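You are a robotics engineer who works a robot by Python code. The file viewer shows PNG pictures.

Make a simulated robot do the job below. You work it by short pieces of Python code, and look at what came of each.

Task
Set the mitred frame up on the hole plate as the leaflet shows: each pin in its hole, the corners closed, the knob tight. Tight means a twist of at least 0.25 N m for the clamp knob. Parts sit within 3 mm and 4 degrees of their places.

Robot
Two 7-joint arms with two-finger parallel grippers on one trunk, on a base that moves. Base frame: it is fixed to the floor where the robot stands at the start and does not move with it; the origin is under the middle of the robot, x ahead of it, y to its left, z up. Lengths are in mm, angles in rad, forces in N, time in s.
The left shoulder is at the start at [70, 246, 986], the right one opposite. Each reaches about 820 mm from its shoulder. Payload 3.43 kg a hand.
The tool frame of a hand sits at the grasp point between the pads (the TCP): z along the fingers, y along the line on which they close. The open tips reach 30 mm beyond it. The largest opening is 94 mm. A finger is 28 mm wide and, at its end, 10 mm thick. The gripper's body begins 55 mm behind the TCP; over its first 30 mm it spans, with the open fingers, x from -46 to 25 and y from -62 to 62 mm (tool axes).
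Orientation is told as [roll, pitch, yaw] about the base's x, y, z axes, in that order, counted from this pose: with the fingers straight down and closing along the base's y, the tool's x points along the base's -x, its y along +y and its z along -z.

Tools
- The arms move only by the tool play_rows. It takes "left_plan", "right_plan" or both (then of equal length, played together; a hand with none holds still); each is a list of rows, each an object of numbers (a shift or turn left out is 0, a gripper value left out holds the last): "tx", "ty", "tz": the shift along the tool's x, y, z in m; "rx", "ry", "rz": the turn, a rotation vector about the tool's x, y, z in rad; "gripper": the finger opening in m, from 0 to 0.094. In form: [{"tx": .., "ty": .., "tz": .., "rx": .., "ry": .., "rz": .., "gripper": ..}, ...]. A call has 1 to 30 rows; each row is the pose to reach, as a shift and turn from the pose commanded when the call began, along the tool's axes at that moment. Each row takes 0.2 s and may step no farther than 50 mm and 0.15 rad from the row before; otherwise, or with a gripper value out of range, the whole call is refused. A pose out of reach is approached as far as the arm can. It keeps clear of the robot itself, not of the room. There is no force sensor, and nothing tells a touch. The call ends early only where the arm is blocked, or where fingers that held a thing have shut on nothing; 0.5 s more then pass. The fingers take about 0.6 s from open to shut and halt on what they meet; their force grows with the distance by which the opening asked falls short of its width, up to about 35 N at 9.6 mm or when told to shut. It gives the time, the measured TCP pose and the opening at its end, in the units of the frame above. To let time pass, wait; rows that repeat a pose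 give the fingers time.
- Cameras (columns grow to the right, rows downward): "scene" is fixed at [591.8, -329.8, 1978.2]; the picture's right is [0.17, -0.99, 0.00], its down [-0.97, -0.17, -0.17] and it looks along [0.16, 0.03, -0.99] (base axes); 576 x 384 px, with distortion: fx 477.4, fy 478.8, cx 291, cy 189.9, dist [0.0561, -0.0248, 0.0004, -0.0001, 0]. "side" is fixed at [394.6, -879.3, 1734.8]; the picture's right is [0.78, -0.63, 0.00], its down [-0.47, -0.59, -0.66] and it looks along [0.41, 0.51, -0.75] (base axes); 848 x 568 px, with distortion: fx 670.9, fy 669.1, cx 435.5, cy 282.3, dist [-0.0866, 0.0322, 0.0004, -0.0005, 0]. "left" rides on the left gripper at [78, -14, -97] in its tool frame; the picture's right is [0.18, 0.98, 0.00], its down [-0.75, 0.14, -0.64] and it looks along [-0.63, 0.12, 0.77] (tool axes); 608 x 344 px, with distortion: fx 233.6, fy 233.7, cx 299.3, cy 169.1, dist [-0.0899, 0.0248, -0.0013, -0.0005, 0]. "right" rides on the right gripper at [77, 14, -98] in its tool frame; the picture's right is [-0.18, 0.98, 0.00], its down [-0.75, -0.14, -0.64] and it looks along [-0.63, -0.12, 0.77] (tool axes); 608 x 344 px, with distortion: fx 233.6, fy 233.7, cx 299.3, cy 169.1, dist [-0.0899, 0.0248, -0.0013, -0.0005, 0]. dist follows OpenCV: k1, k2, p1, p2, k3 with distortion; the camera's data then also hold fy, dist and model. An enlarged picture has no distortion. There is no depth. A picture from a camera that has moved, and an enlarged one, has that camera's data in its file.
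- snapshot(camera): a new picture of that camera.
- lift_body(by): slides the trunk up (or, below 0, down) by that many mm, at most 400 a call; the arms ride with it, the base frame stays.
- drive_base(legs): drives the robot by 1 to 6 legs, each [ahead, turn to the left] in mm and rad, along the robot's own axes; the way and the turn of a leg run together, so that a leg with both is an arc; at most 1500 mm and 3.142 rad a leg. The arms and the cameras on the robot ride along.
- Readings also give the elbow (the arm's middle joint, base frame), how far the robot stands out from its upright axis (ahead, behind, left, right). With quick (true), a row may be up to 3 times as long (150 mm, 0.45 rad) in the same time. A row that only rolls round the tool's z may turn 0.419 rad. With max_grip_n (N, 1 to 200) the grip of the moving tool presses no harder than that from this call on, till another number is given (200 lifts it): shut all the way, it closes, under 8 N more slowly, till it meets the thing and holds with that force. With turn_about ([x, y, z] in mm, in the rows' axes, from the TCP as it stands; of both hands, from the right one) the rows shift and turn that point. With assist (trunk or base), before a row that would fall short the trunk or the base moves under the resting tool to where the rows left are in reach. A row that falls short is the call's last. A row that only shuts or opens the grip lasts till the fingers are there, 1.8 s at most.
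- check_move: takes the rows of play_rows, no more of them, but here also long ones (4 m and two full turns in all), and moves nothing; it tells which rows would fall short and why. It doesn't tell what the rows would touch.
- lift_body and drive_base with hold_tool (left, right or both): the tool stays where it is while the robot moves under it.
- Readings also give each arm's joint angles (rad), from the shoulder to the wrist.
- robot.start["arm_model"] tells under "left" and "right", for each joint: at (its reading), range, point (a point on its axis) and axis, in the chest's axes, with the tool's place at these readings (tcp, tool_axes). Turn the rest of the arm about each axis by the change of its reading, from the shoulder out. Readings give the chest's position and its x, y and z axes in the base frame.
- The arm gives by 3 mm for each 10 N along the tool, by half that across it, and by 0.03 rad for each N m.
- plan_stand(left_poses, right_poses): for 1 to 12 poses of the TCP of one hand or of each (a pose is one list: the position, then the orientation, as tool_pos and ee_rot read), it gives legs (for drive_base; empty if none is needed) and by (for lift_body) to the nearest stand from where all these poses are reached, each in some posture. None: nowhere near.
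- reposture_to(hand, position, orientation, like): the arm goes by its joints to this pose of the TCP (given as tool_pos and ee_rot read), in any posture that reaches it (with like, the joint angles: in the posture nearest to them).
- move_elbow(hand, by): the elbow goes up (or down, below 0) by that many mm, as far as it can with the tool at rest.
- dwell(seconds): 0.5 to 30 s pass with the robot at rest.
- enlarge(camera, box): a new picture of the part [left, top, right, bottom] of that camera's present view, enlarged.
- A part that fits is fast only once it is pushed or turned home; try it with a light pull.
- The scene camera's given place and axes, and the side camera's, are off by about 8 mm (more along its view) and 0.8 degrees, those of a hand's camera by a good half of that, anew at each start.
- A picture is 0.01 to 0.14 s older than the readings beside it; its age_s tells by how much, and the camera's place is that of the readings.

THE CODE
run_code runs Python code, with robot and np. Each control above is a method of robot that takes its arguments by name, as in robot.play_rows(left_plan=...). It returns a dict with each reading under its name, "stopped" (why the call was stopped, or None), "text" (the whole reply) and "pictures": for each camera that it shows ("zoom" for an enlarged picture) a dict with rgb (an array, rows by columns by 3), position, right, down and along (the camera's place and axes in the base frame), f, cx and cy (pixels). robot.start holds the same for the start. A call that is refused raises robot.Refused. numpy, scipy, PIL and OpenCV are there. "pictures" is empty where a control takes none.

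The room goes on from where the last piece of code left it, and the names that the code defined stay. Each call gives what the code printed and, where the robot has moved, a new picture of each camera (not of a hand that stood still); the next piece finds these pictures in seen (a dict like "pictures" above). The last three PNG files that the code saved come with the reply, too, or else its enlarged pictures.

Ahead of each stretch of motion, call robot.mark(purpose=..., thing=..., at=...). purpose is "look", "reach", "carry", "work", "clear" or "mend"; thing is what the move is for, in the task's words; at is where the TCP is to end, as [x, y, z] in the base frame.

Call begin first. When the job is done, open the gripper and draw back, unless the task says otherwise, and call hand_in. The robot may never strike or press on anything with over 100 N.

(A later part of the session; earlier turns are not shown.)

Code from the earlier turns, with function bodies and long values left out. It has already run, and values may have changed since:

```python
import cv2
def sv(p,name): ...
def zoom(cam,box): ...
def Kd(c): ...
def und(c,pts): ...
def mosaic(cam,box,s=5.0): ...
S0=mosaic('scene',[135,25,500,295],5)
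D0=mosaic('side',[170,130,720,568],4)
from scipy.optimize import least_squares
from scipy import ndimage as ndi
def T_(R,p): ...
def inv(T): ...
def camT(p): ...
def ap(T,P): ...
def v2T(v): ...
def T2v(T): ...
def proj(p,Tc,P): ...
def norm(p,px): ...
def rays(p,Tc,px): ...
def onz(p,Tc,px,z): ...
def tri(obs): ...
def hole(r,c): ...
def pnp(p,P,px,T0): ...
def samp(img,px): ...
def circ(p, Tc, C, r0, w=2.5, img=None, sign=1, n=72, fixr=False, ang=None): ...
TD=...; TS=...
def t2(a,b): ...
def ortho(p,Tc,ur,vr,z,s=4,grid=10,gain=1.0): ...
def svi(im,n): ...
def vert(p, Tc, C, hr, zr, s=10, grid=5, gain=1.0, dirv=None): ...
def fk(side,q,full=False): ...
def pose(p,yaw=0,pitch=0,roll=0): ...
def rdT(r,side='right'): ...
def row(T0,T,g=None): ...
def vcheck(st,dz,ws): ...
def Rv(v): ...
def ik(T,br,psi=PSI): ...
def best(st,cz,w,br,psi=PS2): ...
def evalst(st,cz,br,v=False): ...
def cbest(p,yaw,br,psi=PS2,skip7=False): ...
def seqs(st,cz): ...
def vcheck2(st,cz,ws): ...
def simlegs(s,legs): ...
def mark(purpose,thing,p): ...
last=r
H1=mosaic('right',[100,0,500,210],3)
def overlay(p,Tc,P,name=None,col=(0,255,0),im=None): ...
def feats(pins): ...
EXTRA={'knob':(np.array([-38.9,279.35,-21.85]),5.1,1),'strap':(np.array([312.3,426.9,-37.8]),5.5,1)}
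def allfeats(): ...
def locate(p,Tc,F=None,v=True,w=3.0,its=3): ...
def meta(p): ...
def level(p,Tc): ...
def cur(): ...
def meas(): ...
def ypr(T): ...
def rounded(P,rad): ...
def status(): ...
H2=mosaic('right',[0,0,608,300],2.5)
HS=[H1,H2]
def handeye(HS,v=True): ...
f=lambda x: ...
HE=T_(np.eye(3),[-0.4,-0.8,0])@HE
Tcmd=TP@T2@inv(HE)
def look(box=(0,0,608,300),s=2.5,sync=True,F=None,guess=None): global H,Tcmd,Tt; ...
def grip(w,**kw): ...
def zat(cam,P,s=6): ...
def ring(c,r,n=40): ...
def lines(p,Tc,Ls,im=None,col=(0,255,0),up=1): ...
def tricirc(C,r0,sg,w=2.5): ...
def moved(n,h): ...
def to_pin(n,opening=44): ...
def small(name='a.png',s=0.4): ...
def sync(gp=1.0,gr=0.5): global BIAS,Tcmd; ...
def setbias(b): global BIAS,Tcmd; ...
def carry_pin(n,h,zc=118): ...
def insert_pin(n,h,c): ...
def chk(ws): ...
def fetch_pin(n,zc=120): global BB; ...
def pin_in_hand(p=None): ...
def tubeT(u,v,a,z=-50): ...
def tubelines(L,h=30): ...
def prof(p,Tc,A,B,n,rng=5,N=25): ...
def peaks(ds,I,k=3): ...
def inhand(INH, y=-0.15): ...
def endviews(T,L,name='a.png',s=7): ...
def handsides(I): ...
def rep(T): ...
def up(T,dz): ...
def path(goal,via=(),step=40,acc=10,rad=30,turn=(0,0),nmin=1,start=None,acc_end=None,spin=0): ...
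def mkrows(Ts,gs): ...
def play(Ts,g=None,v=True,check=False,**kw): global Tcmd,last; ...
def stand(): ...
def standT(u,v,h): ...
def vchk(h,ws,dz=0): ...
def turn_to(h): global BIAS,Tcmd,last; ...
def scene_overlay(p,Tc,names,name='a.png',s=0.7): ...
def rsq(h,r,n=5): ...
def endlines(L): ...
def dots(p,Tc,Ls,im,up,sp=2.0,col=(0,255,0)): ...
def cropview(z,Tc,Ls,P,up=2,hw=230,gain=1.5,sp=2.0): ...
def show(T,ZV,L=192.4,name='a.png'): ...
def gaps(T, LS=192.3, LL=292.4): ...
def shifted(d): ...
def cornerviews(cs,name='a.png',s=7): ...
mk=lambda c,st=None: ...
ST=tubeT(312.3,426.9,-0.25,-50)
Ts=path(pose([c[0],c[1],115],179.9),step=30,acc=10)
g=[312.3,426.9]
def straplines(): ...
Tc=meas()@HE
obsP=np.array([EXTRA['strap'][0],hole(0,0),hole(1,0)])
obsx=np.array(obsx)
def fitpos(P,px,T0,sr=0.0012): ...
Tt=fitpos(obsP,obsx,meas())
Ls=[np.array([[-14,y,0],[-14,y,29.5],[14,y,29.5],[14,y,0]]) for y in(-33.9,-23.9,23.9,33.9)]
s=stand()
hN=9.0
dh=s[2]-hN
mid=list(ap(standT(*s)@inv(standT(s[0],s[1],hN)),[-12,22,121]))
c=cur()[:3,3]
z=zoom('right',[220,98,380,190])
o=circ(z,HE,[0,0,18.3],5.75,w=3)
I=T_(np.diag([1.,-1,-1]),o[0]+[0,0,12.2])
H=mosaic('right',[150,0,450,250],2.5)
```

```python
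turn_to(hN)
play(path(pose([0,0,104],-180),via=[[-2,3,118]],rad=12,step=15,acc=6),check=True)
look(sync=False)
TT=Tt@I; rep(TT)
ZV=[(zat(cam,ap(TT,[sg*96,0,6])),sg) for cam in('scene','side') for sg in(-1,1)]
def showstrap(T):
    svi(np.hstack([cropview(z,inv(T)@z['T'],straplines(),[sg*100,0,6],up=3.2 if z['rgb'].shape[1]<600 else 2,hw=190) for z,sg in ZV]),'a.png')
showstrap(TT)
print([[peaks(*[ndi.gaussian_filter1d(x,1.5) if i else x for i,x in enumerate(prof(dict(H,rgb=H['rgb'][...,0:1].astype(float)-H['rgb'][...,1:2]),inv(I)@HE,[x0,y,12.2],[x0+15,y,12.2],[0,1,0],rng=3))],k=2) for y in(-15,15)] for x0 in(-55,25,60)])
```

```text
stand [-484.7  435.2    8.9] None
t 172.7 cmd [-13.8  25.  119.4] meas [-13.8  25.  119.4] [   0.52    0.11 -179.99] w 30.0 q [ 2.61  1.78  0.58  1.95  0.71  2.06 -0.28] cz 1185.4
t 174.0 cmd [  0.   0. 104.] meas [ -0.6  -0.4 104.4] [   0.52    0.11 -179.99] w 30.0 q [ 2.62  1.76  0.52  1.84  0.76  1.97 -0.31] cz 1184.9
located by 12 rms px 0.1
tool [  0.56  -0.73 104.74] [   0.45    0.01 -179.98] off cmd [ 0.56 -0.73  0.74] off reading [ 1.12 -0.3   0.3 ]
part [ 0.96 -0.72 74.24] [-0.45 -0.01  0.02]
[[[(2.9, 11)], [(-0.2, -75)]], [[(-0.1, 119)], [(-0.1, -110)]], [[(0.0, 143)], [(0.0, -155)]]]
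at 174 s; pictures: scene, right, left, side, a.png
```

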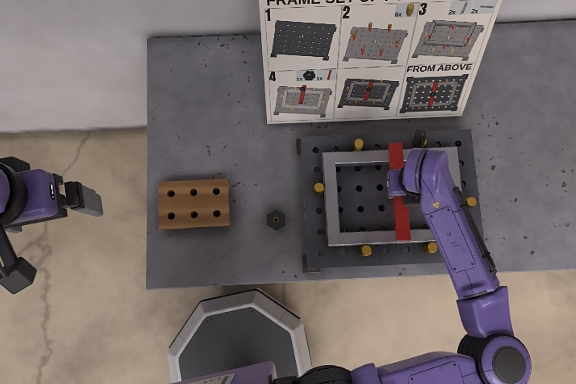

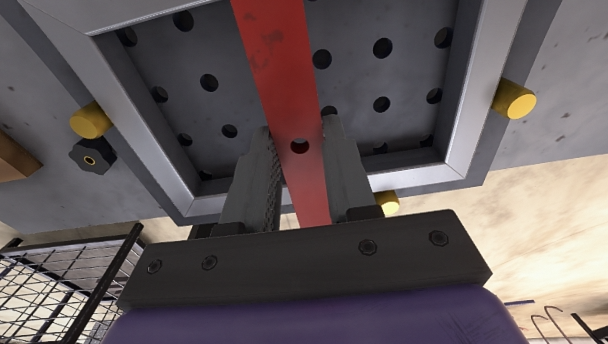

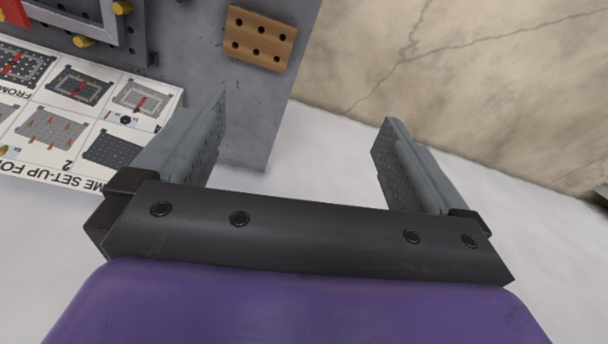

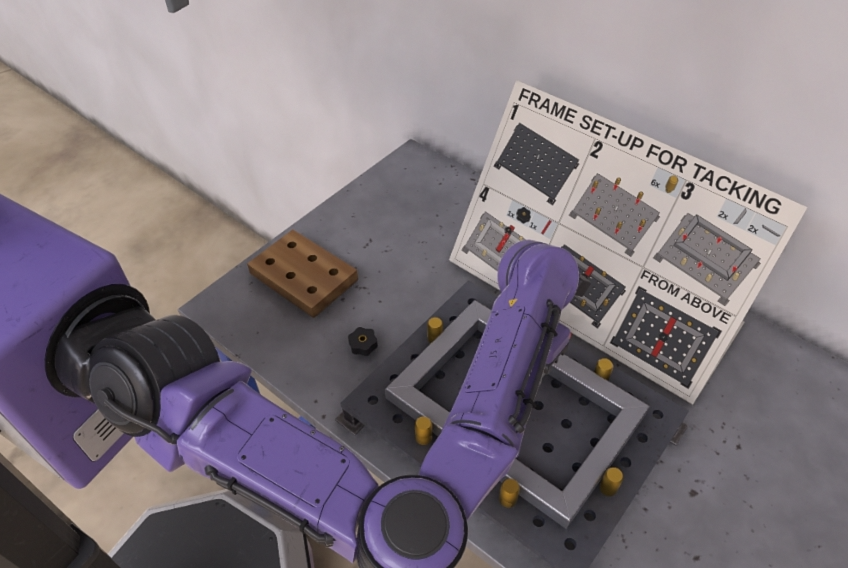

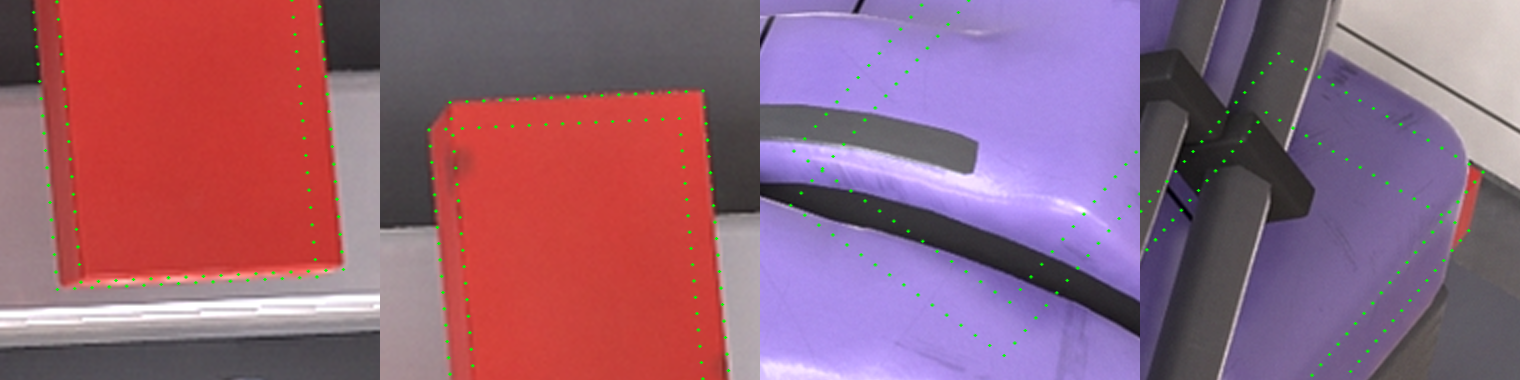

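```python
I=I@T_(np.eye(3),[0.25,0,0]); GT=tubeT(0,0,0,30); G=GT@inv(I)
sync(1,0.8); play(path(up(G,39.3),step=3,acc=2))
look(sync=False); P_=Tt@I; rep(P_)
assert np.hypot(*P_[:2,3])<0.9
sync(1,0); d=np.r_[-0.7*P_[:2,3],29.4-P_[2,3]]
Ts=path(shifted(d),via=[shifted([d[0],d[1],-1])[:3,3]],rad=.5,step=5,acc=1.5); print(len(Ts))
play(Ts,check=True)
look(sync=False); rep(Tt@I); small('b.png')
z=zoom('right',[220,98,380,190]); svi(lines(z,inv(I)@HE,straplines(),up=1.5),'a.png')
```

```text
t 174.7 cmd [-0.6 -0.2 99.8] meas [ -1.2   0.6 100.1] [   0.      0.   -179.88] w 30.0 q [ 2.62  1.76  0.52  1.84  0.77  1.96 -0.31] cz 1184.9
located by 13 rms px 0.07
tool [-0.75 -0.29 99.98] [   0.02   -0.09 -179.97] off cmd [-0.11 -0.04  0.18] off reading [ 0.4  -0.91 -0.17]
part [-0.16 -0.05 69.47] [-0.02  0.09  0.03]
11
t 177.2 cmd [-0.6 -0.3 59.9] meas [-1.   0.5 59.4] [   0.      0.11 -179.88] w 30.0 q [ 2.65  1.76  0.38  1.81  0.81  1.81 -0.24] cz 1184.9
located by 11 rms px 0.06
tool [-0.33 -0.22 60.08] [  -0.06    0.01 -180.  ] off cmd [0.31 0.03 0.17] off reading [ 0.65 -0.71  0.63]
part [ 0.31  0.05 29.58] [ 0.06 -0.01  0.  ]
at 177 s; pictures: scene, right, side, b.png, a.png
```

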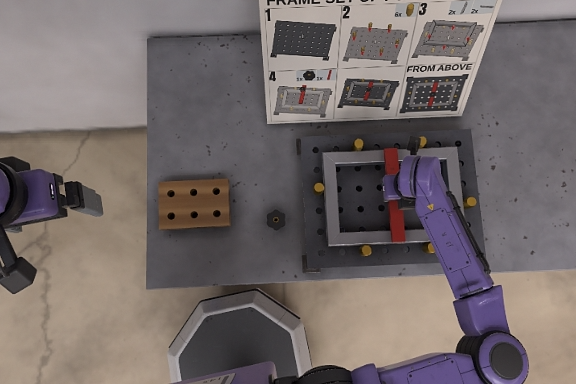

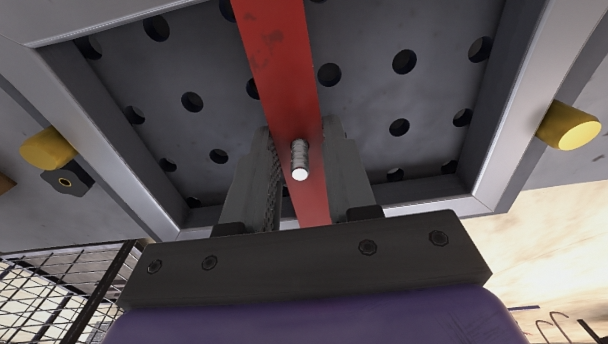

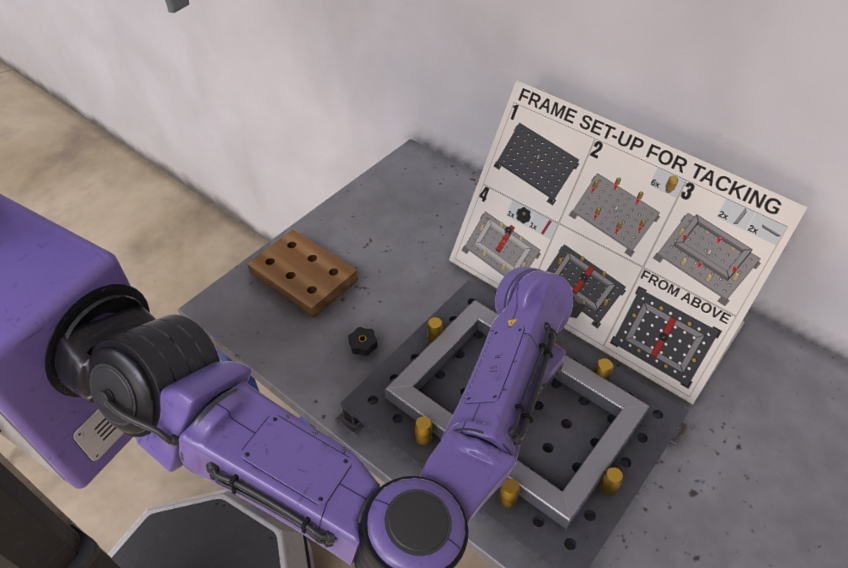

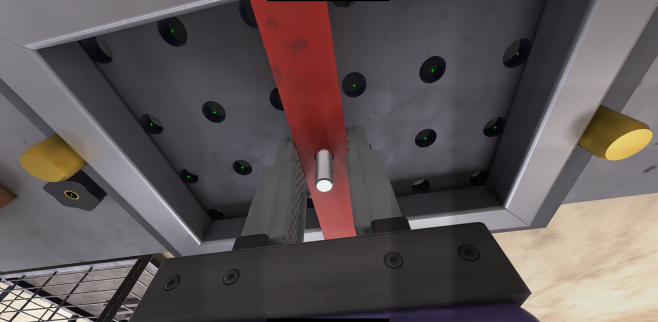

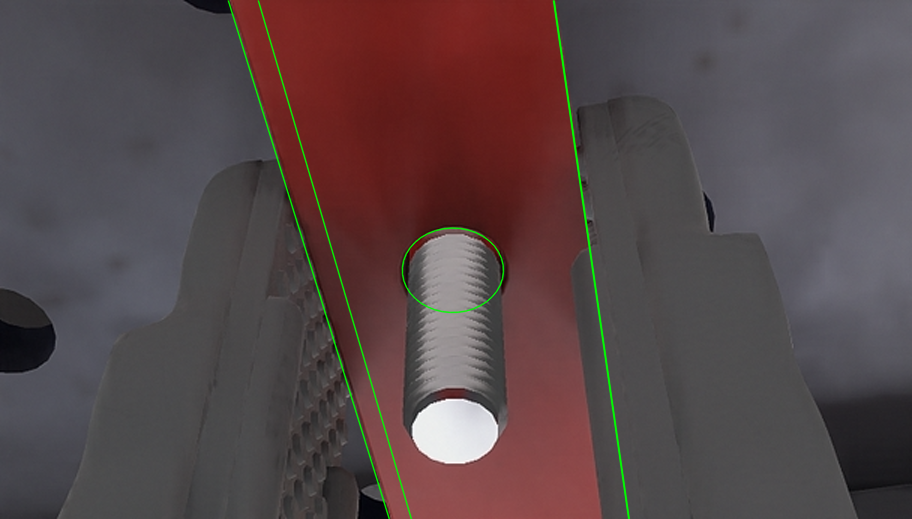

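```python
KC=np.array([-38.9,279.35,-21.9])
def lobes(p,Tc,C):
    g=p['rgb'].astype(np.float32).mean(2); a=np.radians(np.arange(0,360,3.)); rr=np.linspace(17,28,111)
    Iv=samp(g,proj(p,Tc,C+np.stack([np.cos(a),np.sin(a),0*a],1)[:,None]*rr[None,:,None])); r=rr[ndi.gaussian_filter1d(Iv,3,axis=1,order=1).argmax(1)]
    s=least_squares(lambda x:x[0]+x[1]*np.cos(6*(a-x[2]))+x[3]*np.cos(a)+x[4]*np.sin(a)-r,[23,2,0,0,0],loss='cauchy',f_scale=.3); return s.x,a,r
x,a,r=lobes(S0,TS,KC); print(x,np.degrees(x[2])); KPH=np.degrees(x[2]); KR=x[:2]
def knoblines(ph=0):
    a=np.linspace(0,2*np.pi,121); r=KR[0]+KR[1]*np.cos(6*(a-np.radians(ph)))
    return [np.c_[r*np.cos(a),r*np.sin(a),0*a+28],ring([0,0,28],5.1)]
yk=-60+KPH; g=list(KC[:2]); c=cur()[:3,3]
Ts=path(pose(g+[-13.5],yk),via=[[c[0],c[1],135],g+[100]],rad=[30,45],step=36,acc=10,acc_end=6,turn=(48,75)); print(len(Ts))
assert robot.check_move(right_plan=mkrows(Ts,[None]*40))['text'].startswith('every row')
mark('clear','clamp strap',[c[0],c[1],110]); grip(64,v=False)
mark('reach','clamp knob',g+[-13.5]); play(Ts,check=True)
H=mosaic('right',[0,0,608,300],2.5); Tc=meas()@HE
o=circ(H,Tc,KC,5.1,w=2.5); print(o, ap(inv(meas()),o[0]))
svi(cv2.resize(lines(H,inv(tubeT(*g,0))@Tc,knoblines(KPH),im=overlay(H,Tc,[f[0] for f in allfeats() if ap(inv(Tc),f[0])[2]>20])),None,fx=.7,fy=.7,interpolation=cv2.INTER_AREA),'a.png')
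```

```text
[23.545  1.873 -0.017 -0.731 -0.063] -0.9682252875841583
24
t 183.1 cmd [-38.9 279.3 -13.5] meas [-39.3 280.5 -16.6] [ -0.23  -0.23 -60.93] w 63.9 q [ 1.92  0.82  0.67  2.04  1.22  1.06 -1.07] cz 1185.5
(array([-39.078, 279.59 , -21.9  ]), np.float64(5.10884877986511), np.float64(1.0)) [-0.845 -0.208  5.348]
at 183 s; pictures: scene, right, side, a.png
```

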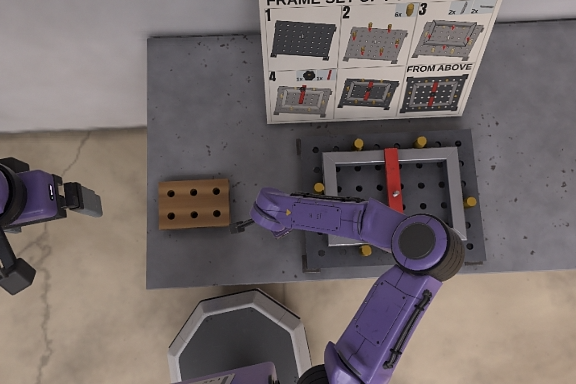

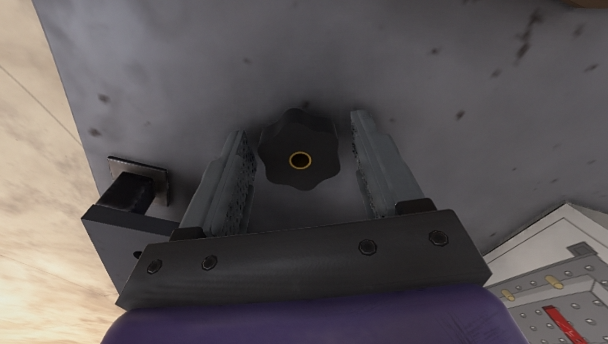

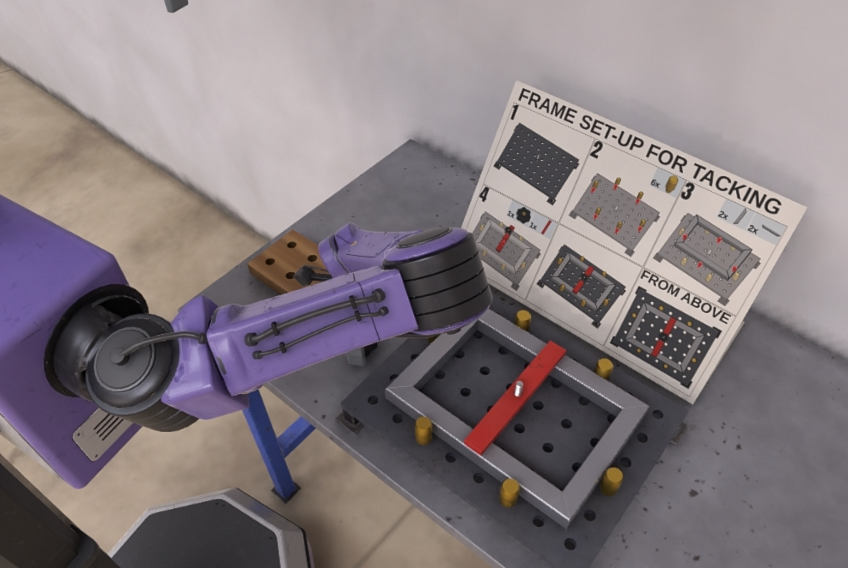

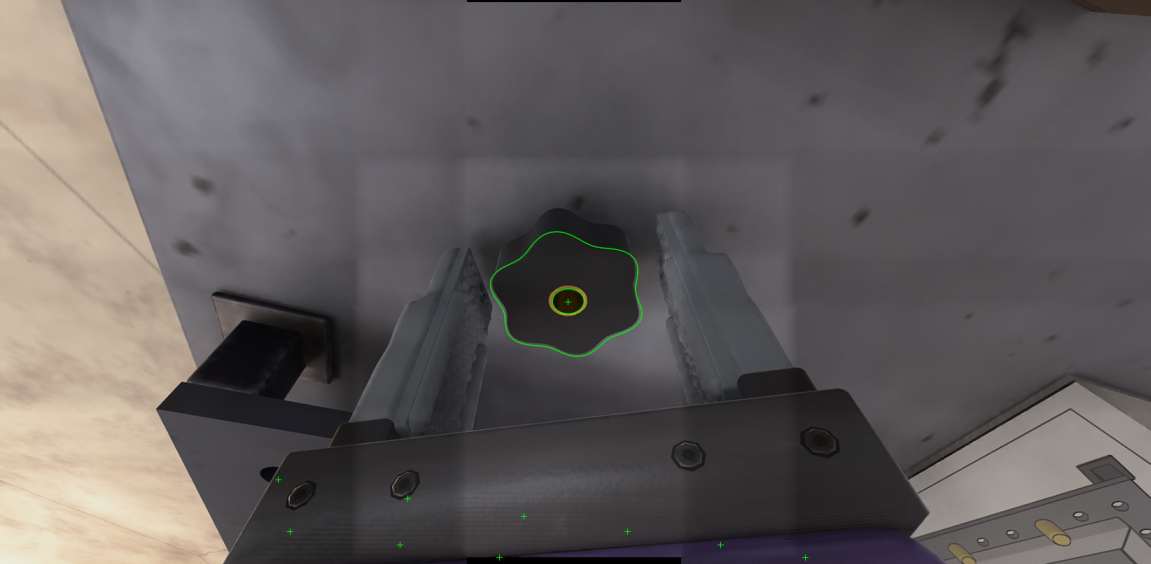

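```python
print(t2((853,1205),(675,1058)))
zc=zoom('right',[30,190,132,247]); zk=zoom('right',[249,131,351,188]); svi(np.hstack([zc['rgb'],zk['rgb']]),'a.png')
for nm,p,Tc_ in (('S',S0,TS),('D',D0,TD),('H1',H1,H1['T']),('H2',H2,H2['T'])):
    print(nm,circ(p,Tc_,KC,5.1,w=1,sign=1)[1:],circ(p,Tc_,KC,6.5,w=1,sign=-1)[1:])
for p in (zk,H): print(circ(p,HE,[-0.85,-.2,5.35],5.1,w=1,sign=1),circ(p,HE,[-0.85,-.2,5.35],6.5,w=1,sign=-1))
print(proj(zc,Tc,np.array([-160,210,0.])))
```

```text
(array([-159.363,  210.781,   -2.244]), np.float64(0.37))
S (np.float64(5.174081263233136), np.float64(1.0)) (np.float64(6.306643182135503), np.float64(1.0))
D (np.float64(5.124628732272863), np.float64(1.0)) (np.float64(6.363552772899006), np.float64(1.0))
H1 (np.float64(4.871133581752348), np.float64(0.9444444444444444)) (np.float64(6.5910599567877295), np.float64(0.9583333333333334))
H2 (np.float64(5.0460569843754035), np.float64(0.9722222222222222)) (np.float64(6.381807902796401), np.float64(0.875))
(array([-0.84 , -0.158,  5.35 ]), np.float64(5.131397023153381), np.float64(1.0)) (array([-0.837, -0.163,  5.35 ]), np.float64(6.179763250350005), np.float64(1.0))
(array([-0.858, -0.21 ,  5.35 ]), np.float64(5.107777563612167), np.float64(1.0)) (array([-0.84 , -0.223,  5.35 ]), np.float64(6.175111908929062), np.float64(1.0))
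[275.911 174.377]
at 183 s; pictures: a.png
```

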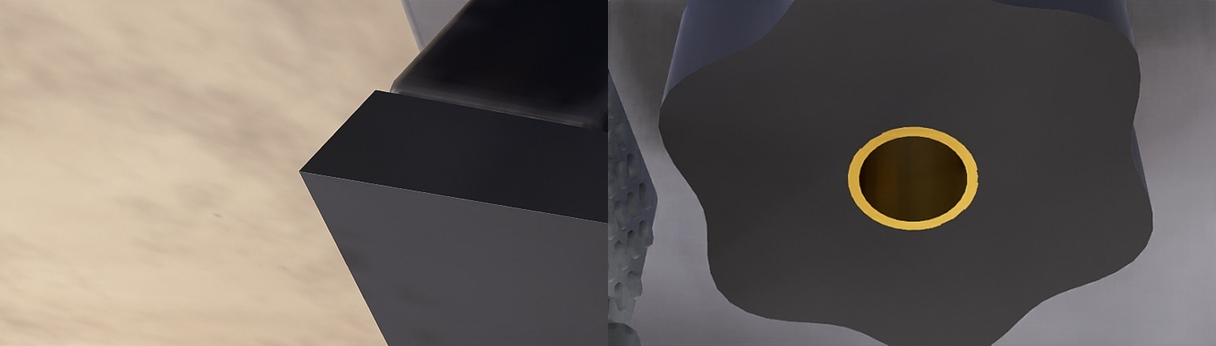

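```python
pc=(np.array([300,171.3])-[zc['cx'],zc['cy']])/zc['f']*H['f']+[H['cx'],H['cy']]
pk=proj(H,HE,np.array([-0.84,-0.18,5.35]))
Tt=fitpos(np.array([KC,[-160,210,0]]),np.array([pk,pc]),meas()); print(Tt[:3,3],ypr(Tt),ap(inv(Tt),KC))
def knob_in_hand(c0,v=True):
    z=zoom('right',[249,131,351,188]); a=circ(z,HE,c0,5.2,w=2.2,sign=1); b=circ(z,HE,a[0],6.3,w=1,sign=-1)
    c=(a[0]+b[0])/2; c2=HE[:3,3]+(c-HE[:3,3])*5.73/((a[1]+b[1])/2)
    if v: print('knob top in tool',c.round(2),'by size',c2.round(2),'q',round(a[2],2),round(b[2],2))
    return c,c2,z
# where is the wrist axis? pure turn test from earlier poses
tp_,he_=handeye([h for h in HS if len(h['obs'][0])>=8]); print((he_@inv(HE))[:3,3])
```

```text
[-0.434  1.382  2.079  0.    -0.001 -0.002] [ 0.354  1.138 -0.357 -1.143  0.369 -1.207 -1.79  -0.217  0.691  1.04 ]
[-39.732 281.841 -14.478] [ -0.144  -0.247 -61.057] [-2.551 -0.458  7.435]
[ 820.458 -549.193  852.096    0.214    1.144   -1.157    0.259] [12.282 -0.145  0.138 -0.066]
[[-0.848 -0.136  1.117  1.297 -3.024 -0.821]
 [ 1.135 -0.225 -0.343  0.481 -0.511 -0.56 ]
 [-0.069  0.788  0.433 -0.575 -0.331  0.775]
 [ 0.338  0.45  -0.897  0.348 -0.517  1.014]]
[0.834 0.041 0.168]
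at 183 s; pictures: none, as the robot has not moved
```

```python
Tt=Tt@T_(np.eye(3),[-0.4,-0.15,0.45]); Dx=T_(np.eye(3),[0.83,0,0]); HE=Dx@HE; Tt=Tt@inv(Dx); print(ap(inv(Tt),KC))
sync(1,0.5); Tg=cur(); Tg[:2,3]=KC[:2]
play([Tg,Tg],g=[54,0]); assert 40<last['right_gripper_width']<48
del EXTRA['knob']
ck,ck2,_=knob_in_hand([0,-.15,6.9])
c=cur()[:3,3]
for y0 in (-20,-25,-30,-35,-40):
    Ts=path(pose([0,0,109],y0),via=[[c[0],c[1],125],[0,0,128]],rad=[60,16],step=35,acc=7,turn=(80,20))
    t=robot.check_move(right_plan=mkrows(Ts+[pose([0,0,80],y0)],[None]*40))['text']; print(y0,t[:100])
```

```text
[-1.321 -0.308  6.985]
t 184.4 cmd [-38.9 279.3 -14.9] meas [-39.2 279.3 -14.1] [ -0.29  -0.23 -60.99] w 47.3 q [ 1.93  0.83  0.67  2.04  1.22  1.06 -1.08] cz 1185.5
knob top in tool [-0.85 -0.08  6.9 ] by size [-0.85 -0.08  6.9 ] q 1.0 1.0
-20 every row is in reach
-25 every row is in reach
-30 every row is in reach
-35 every row is in reach
-40 every row is in reach
at 184 s; pictures: scene, right, side, 726_zoom.png
```

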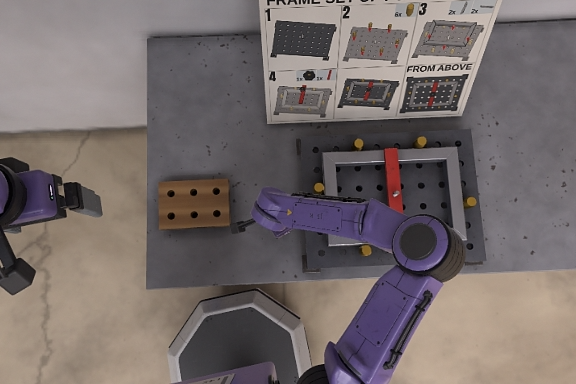

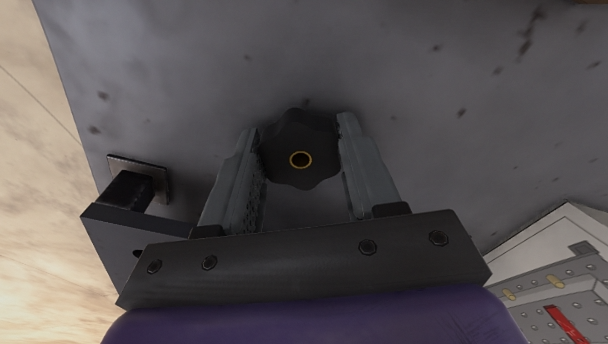

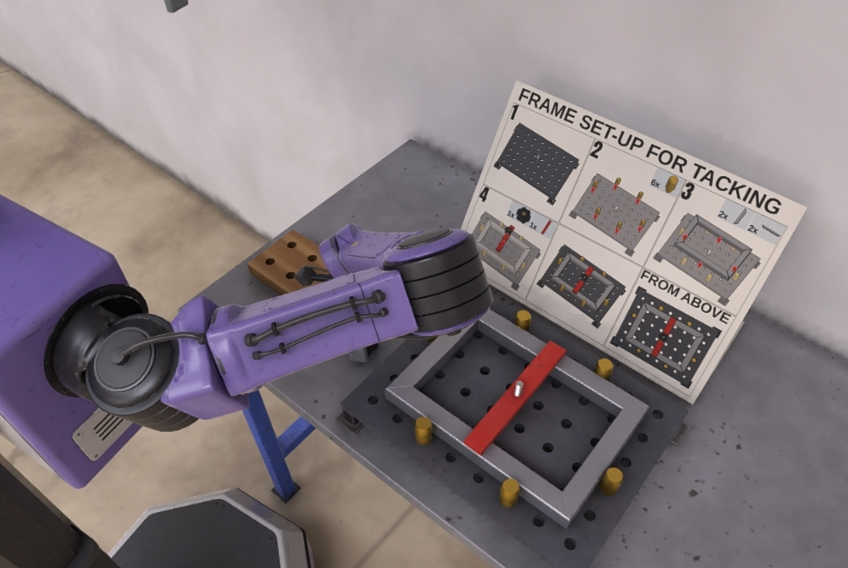

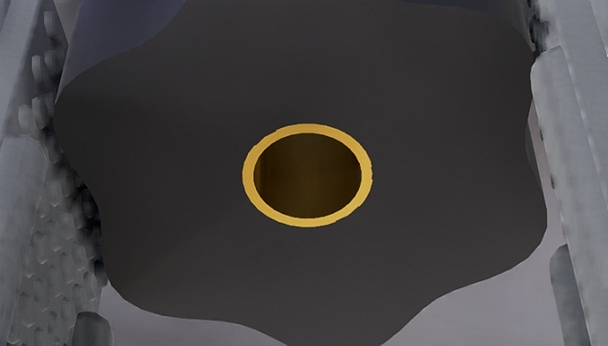

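```python
r=robot.snapshot(camera='right'); print(r['text'][:600])
z=zoom('right',[215,100,385,196]); z['rgb']=(z['rgb']*1.8).clip(0,255).astype(np.uint8); svi(cv2.resize(z['rgb'],None,fx=1.6,fy=1.6),'a.png')
```

```text
taken
at 184 s; pictures: a.png
```

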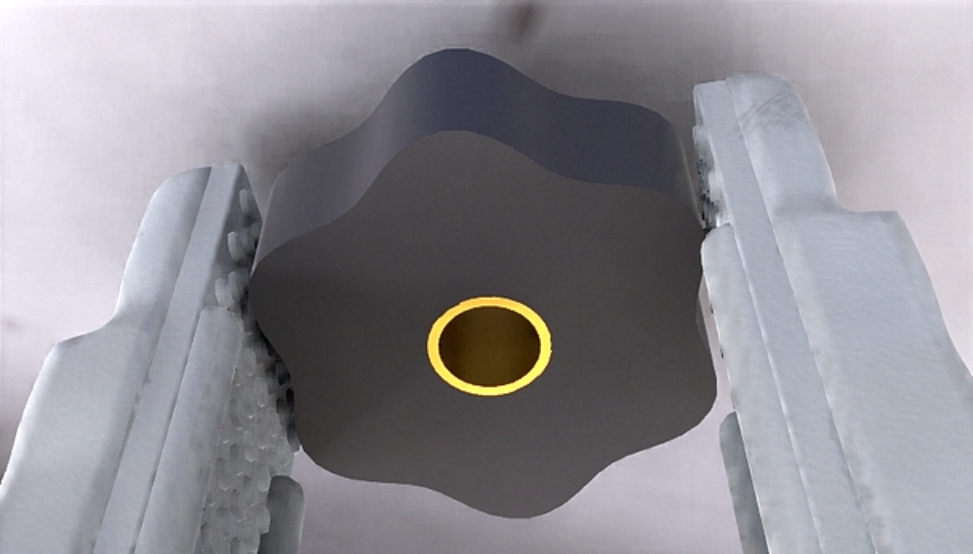

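```python
Y0=-30; c=cur()[:3,3]
mark('carry','clamp knob',[0,0,100])
play(path(pose([0.6,-0.4,110],Y0),via=[[c[0],c[1],125],[0.6,-0.4,128]],rad=[60,16],step=35,acc=7,turn=(80,20)),check=True)
look(sync=False); small('b.png'); ck,ck2,_=knob_in_hand([-0.85,-.1,6.9])
IK=T_(np.diag([1.,-1,-1]),ck+[0,0,28.1]); rep(Tt@IK)
z=zat('side',[0,0,80]); z2=zat('scene',[0,0,80])
svi(np.hstack([cropview(z,inv(Tt@IK)@TD,knoblines(),[0,0,5],hw=300),cropview(z2,inv(Tt@IK)@TS,knoblines(),[0,0,5],up=3,hw=300)]),'a.png')
```

```text
t 188.2 cmd [  0.6  -0.4 110. ] meas [  0.6  -2.  110.7] [ -0.11   0.06 -29.99] w 47.3 q [ 2.58  1.74  0.56  1.83  0.79  1.96 -2.94] cz 1185.9
located by 9 rms px 0.12
tool [  0.41  -2.1  109.91] [ -0.09  -0.09 -30.02] off cmd [-0.19 -1.7  -0.09] off reading [-0.22 -0.09 -0.83]
knob top in tool [-1.07 -0.08  6.9 ] by size [-1.03 -0.08  6.84] q 1.0 1.0
part [ 1.32 -2.78 74.91] [  0.09   0.09 149.98]
at 188 s; pictures: scene, right, side, b.png, a.png
```

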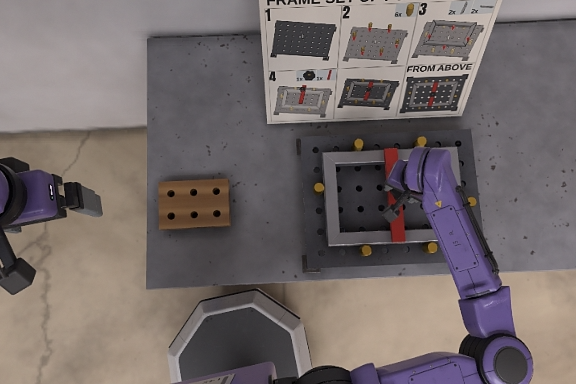

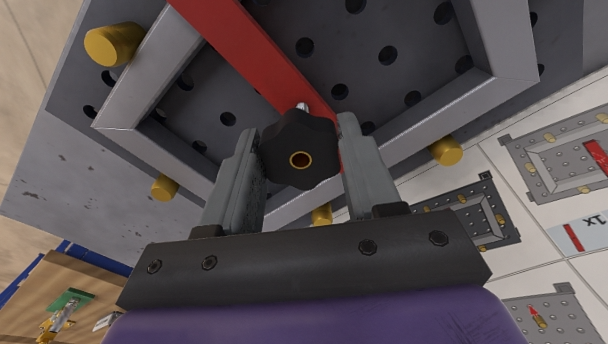

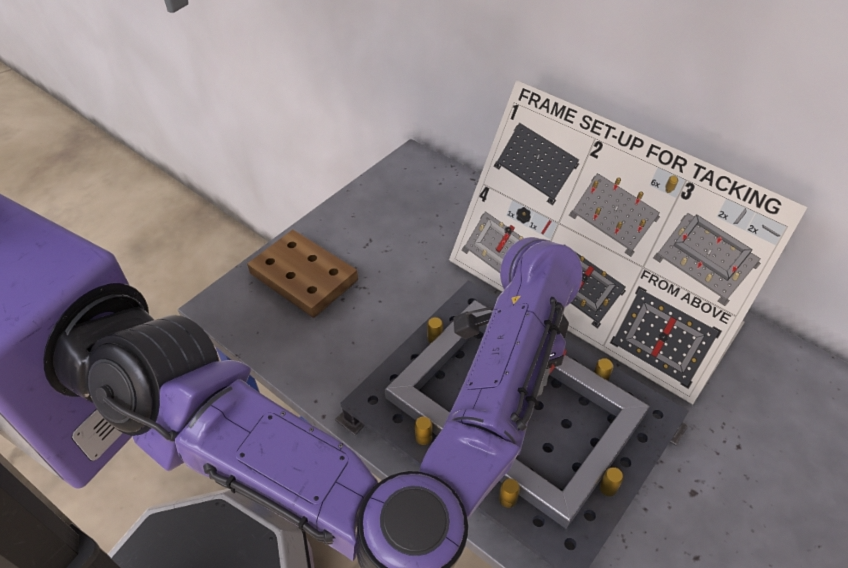

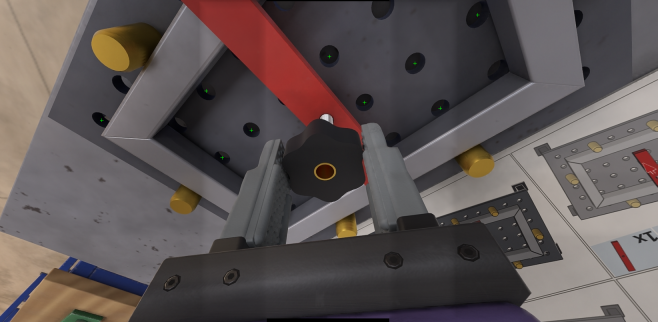

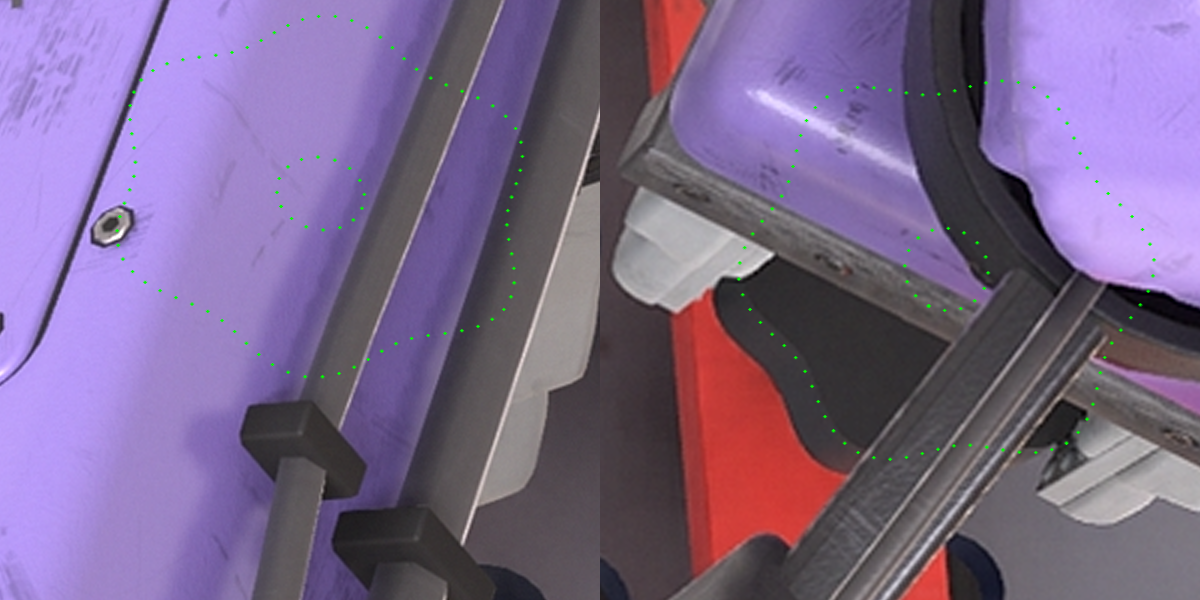

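```python
def knobpose(z,yaw,xy=(0.05,0)):
    T=pose([0,0,0],yaw); T[:3,3]=np.array([xy[0],xy[1],z])-T[:3,:3]@IK[:3,3]; return T
sync(1,0.5); play(path(knobpose(69.3,Y0),step=3,acc=2))
look(sync=False); P_=Tt@IK; rep(P_); assert np.hypot(*P_[:2,3])<1
sync(1,0); d=np.r_[-0.7*P_[:2,3],63.5-P_[2,3]]
play([shifted([d[0],d[1],d[2]*f_]) for f_ in (0.15,0.45,0.75,1)])
look(sync=False); rep(Tt@IK); knob_in_hand(ck);
```

```text
t 189.3 cmd [ -0.8   0.6 104.3] meas [ -0.7   1.7 103.9] [ -0.11   0.06 -29.99] w 47.3 q [ 2.58  1.74  0.55  1.84  0.79  1.95 -2.92] cz 1185.9
located by 10 rms px 0.09
tool [ -1.18   0.48 104.82] [ -0.06  -0.11 -30.03] off cmd [-0.35 -0.13  0.52] off reading [-0.45 -1.17  0.88]
part [-0.26 -0.2  69.82] [  0.06   0.11 149.97]
t 190.3 cmd [-1.   0.6 98.5] meas [-0.8  0.  99.6] [ -0.11   0.06 -29.99] w 47.3 q [ 2.58  1.74  0.53  1.83  0.8   1.92 -2.91] cz 1185.9
located by 10 rms px 0.1
tool [-1.    0.87 98.58] [ -0.05  -0.06 -30.04] off cmd [-0.    0.25  0.08] off reading [-0.23  0.84 -1.07]
part [-0.1   0.22 63.58] [  0.05   0.06 149.96]
knob top in tool [-1.07 -0.08  6.9 ] by size [-1.06 -0.08  6.88] q 1.0 1.0
at 190 s; pictures: scene, right, side, 768_zoom.png, 769_zoom.png, 770_zoom.png
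```

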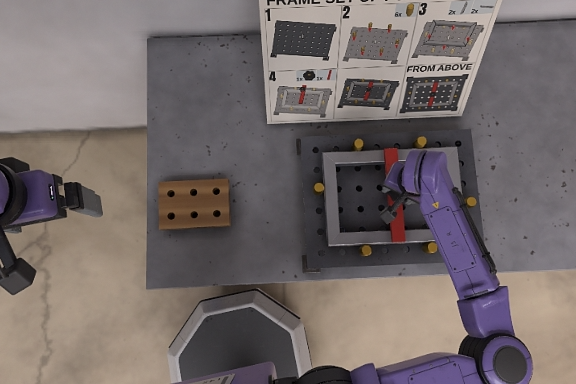

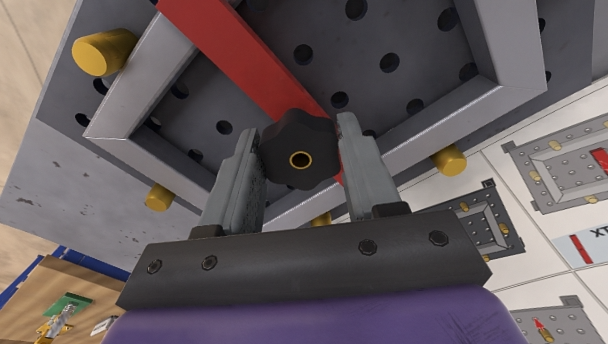

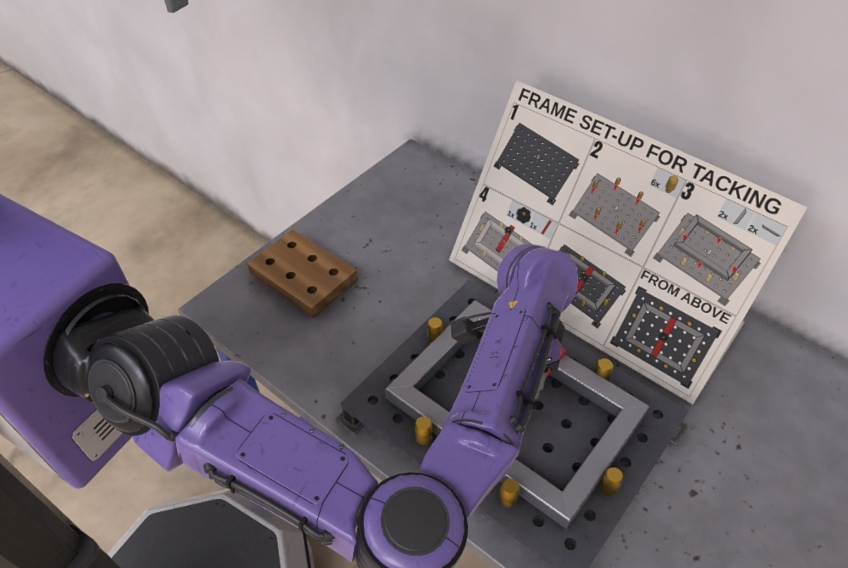

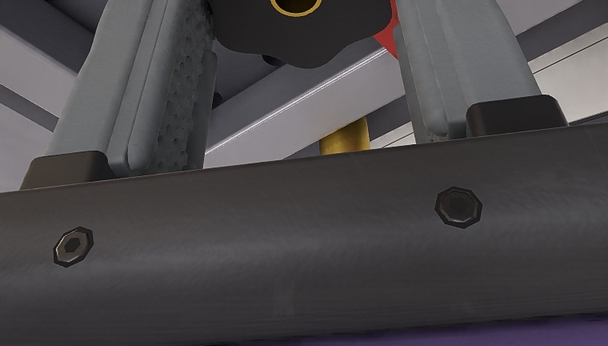

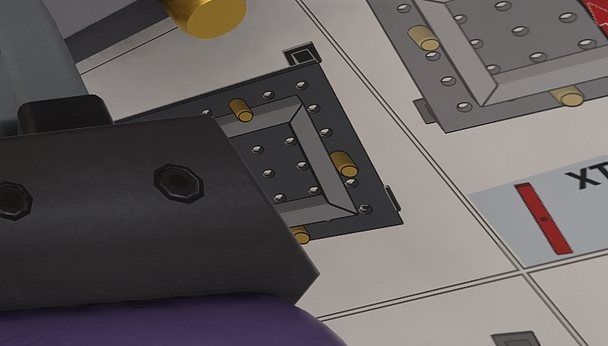

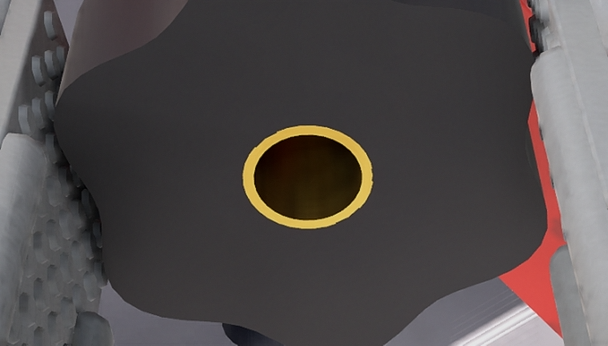

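```python
def tiny(): svi(cv2.resize(H['rgb'],None,fx=.2,fy=.2,interpolation=cv2.INTER_AREA),'a.png')
for i in range(5):
    play([shifted([0,0,-2]),shifted([0,0,-4])],v=False)
    look(sync=False); rep(Tt@IK); c_,c2_,_=knob_in_hand(ck)
    if Tt[2,3]-cur()[2,3]>0.9 or np.linalg.norm(c_-ck)>0.3: break
tiny()
```

```text
located by 9 rms px 0.07
tool [-1.28  0.55 94.73] [ -0.07  -0.05 -30.04] off cmd [-0.28 -0.06  0.23] off reading [0.74 0.15 0.39]
part [-0.4  -0.1  59.73] [  0.07   0.05 149.96]
knob top in tool [-1.07 -0.08  6.9 ] by size [-1.05 -0.08  6.88] q 1.0 1.0
located by 10 rms px 0.1
tool [-1.44  0.96 90.53] [ -0.06  -0.08 -30.04] off cmd [-0.44  0.35  0.03] off reading [-1.2   0.85  0.09]
part [-0.54  0.3  55.53] [  0.06   0.08 149.96]
knob top in tool [-1.07 -0.08  6.9 ] by size [-1.04 -0.08  6.86] q 1.0 1.0
located by 10 rms px 0.12
tool [-0.87  0.69 86.22] [ -0.06  -0.06 -30.07] off cmd [ 0.13  0.07 -0.27] off reading [-1.77 -0.92 -0.12]
part [ 0.03  0.03 51.23] [  0.06   0.06 149.93]
knob top in tool [-1.07 -0.08  6.9 ] by size [-1.05 -0.08  6.88] q 0.88 1.0
located by 11 rms px 0.11
tool [-1.09  0.83 83.51] [ -0.13  -0.07 -30.05] off cmd [-0.09  0.21  1.02] off reading [ 0.35 -0.36 -0.23]
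part [-0.21  0.14 48.52] [  0.13   0.07 149.95]
knob top in tool [-0.99 -0.08  6.9 ] by size [-0.81 -0.04  6.66] q 0.88 1.0
at 194 s; pictures: scene, right, side, a.png
```

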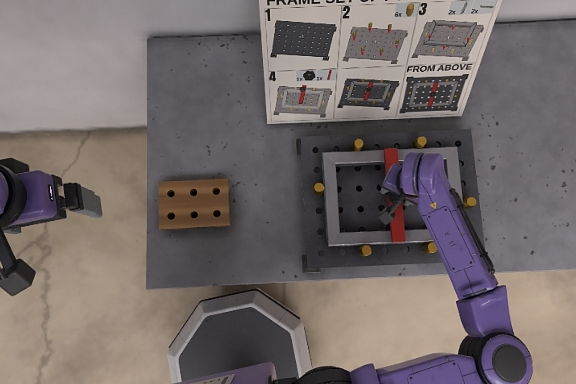

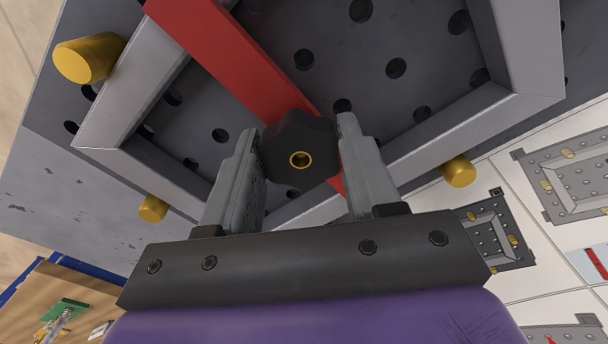

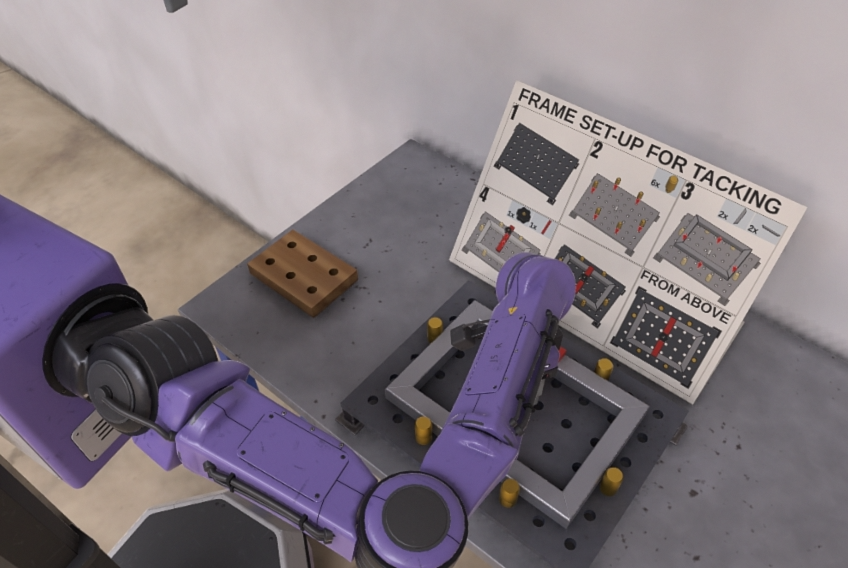

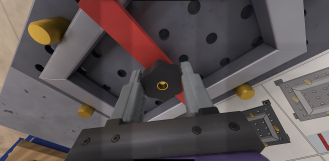

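```python
def spin_prof(a,vmax=0.38,acc=0.14):
    A=abs(a); ss=np.linspace(0,A,400); v=np.minimum(vmax,np.sqrt(2*acc*np.minimum(ss,A-ss))+0.02)
    tt=np.r_[0,np.cumsum(2*ss[1]/(v[1:]+v[:-1]))]; n=int(np.ceil(tt[-1])); return np.interp(np.arange(1,n+1)/n*tt[-1],tt,ss)/A
def spin(deg,dz=0,about=None,g=None,vmax=0.38,**kw):
    # deg>0: clockwise seen from above; dz>0: down
    global Tcmd,last
    a=np.radians(deg); fr=spin_prof(a,vmax)
    rows=[dict(rz=float(a*f_),tz=float(dz*f_/1e3)) for f_ in fr]
    if g is not None:
        for r_ in rows: r_['gripper']=g/1e3
    if about is not None: kw['turn_about']=[float(x) for x in about]
    last=robot.play_rows(right_plan=rows,**kw)
    A_=T_(np.eye(3),[0,0,0] if about is None else about)
    Tcmd=Tcmd@A_@T_(Rv([0,0,a]),[0,0,dz])@inv(A_)
    if last['stopped']: print(last['text']); raise RuntimeError('stopped')
    status()
def kstate():
    global ck
    look(sync=False); c_,c2_,z=knob_in_hand(ck); ck=c2_
    # the knob's axis is the stud's: use that for its height
    o=ap(Tt,HE[:3,3]); d=ap(Tt,c_)-o; t=-(o[:2]@d[:2])/(d[:2]@d[:2]); X=o+t*d
    lag=(ypr(Tt)[2]-ypr(cur())[2]+180)%360-180
    print('knob top',ap(Tt,c2_).round(2),'on axis',X.round(2),'yaw lag deg',round(lag,2)); tiny(); return X[2],lag
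print(robot.check_move(right_plan=[dict(rz=float(x),tz=float(x*0.00024)) for x in np.linspace(0.4,5.24,13)])['text'])
kstate()
mark('work','clamp knob',[0,0,77])
try: spin(300,1.4,about=[-1.0,-0.08,0])
except robot.Refused as e: print('refused',e)
kstate()
```

```text
every row is in reach
located by 11 rms px 0.1
tool [-1.08  0.82 83.51] [ -0.13  -0.06 -30.05] off cmd [-0.08  0.21  1.02] off reading [ 0.36 -0.37 -0.23]
knob top in tool [-0.99 -0.08  6.9 ] by size [-0.79 -0.04  6.64] q 0.89 1.0
knob top [-0.42  0.38 76.88] on axis [ 0.01  0.01 76.14] yaw lag deg -0.05
t 197.3 cmd [-1.1 -0.4 81.1] meas [-0.7 -0.1 82.8] [-0.17 -0.06 29.82] w 47.3 q [2.64 1.76 0.45 1.82 0.79 1.89 2.34] cz 1185.5
located by 14 rms px 0.12
tool [-1.36 -0.47 82.27] [-0.22 -0.1  29.79] off cmd [-0.29 -0.09  1.17] off reading [-0.67 -0.38 -0.58]
knob top in tool [-0.8  -0.04  6.64] by size [-0.77 -0.04  6.61] q 0.85 1.0
knob top [-0.65 -0.14 75.66] on axis [-0.03  0.08 74.8 ] yaw lag deg -0.21
at 197 s; pictures: scene, right, side, a.png
```

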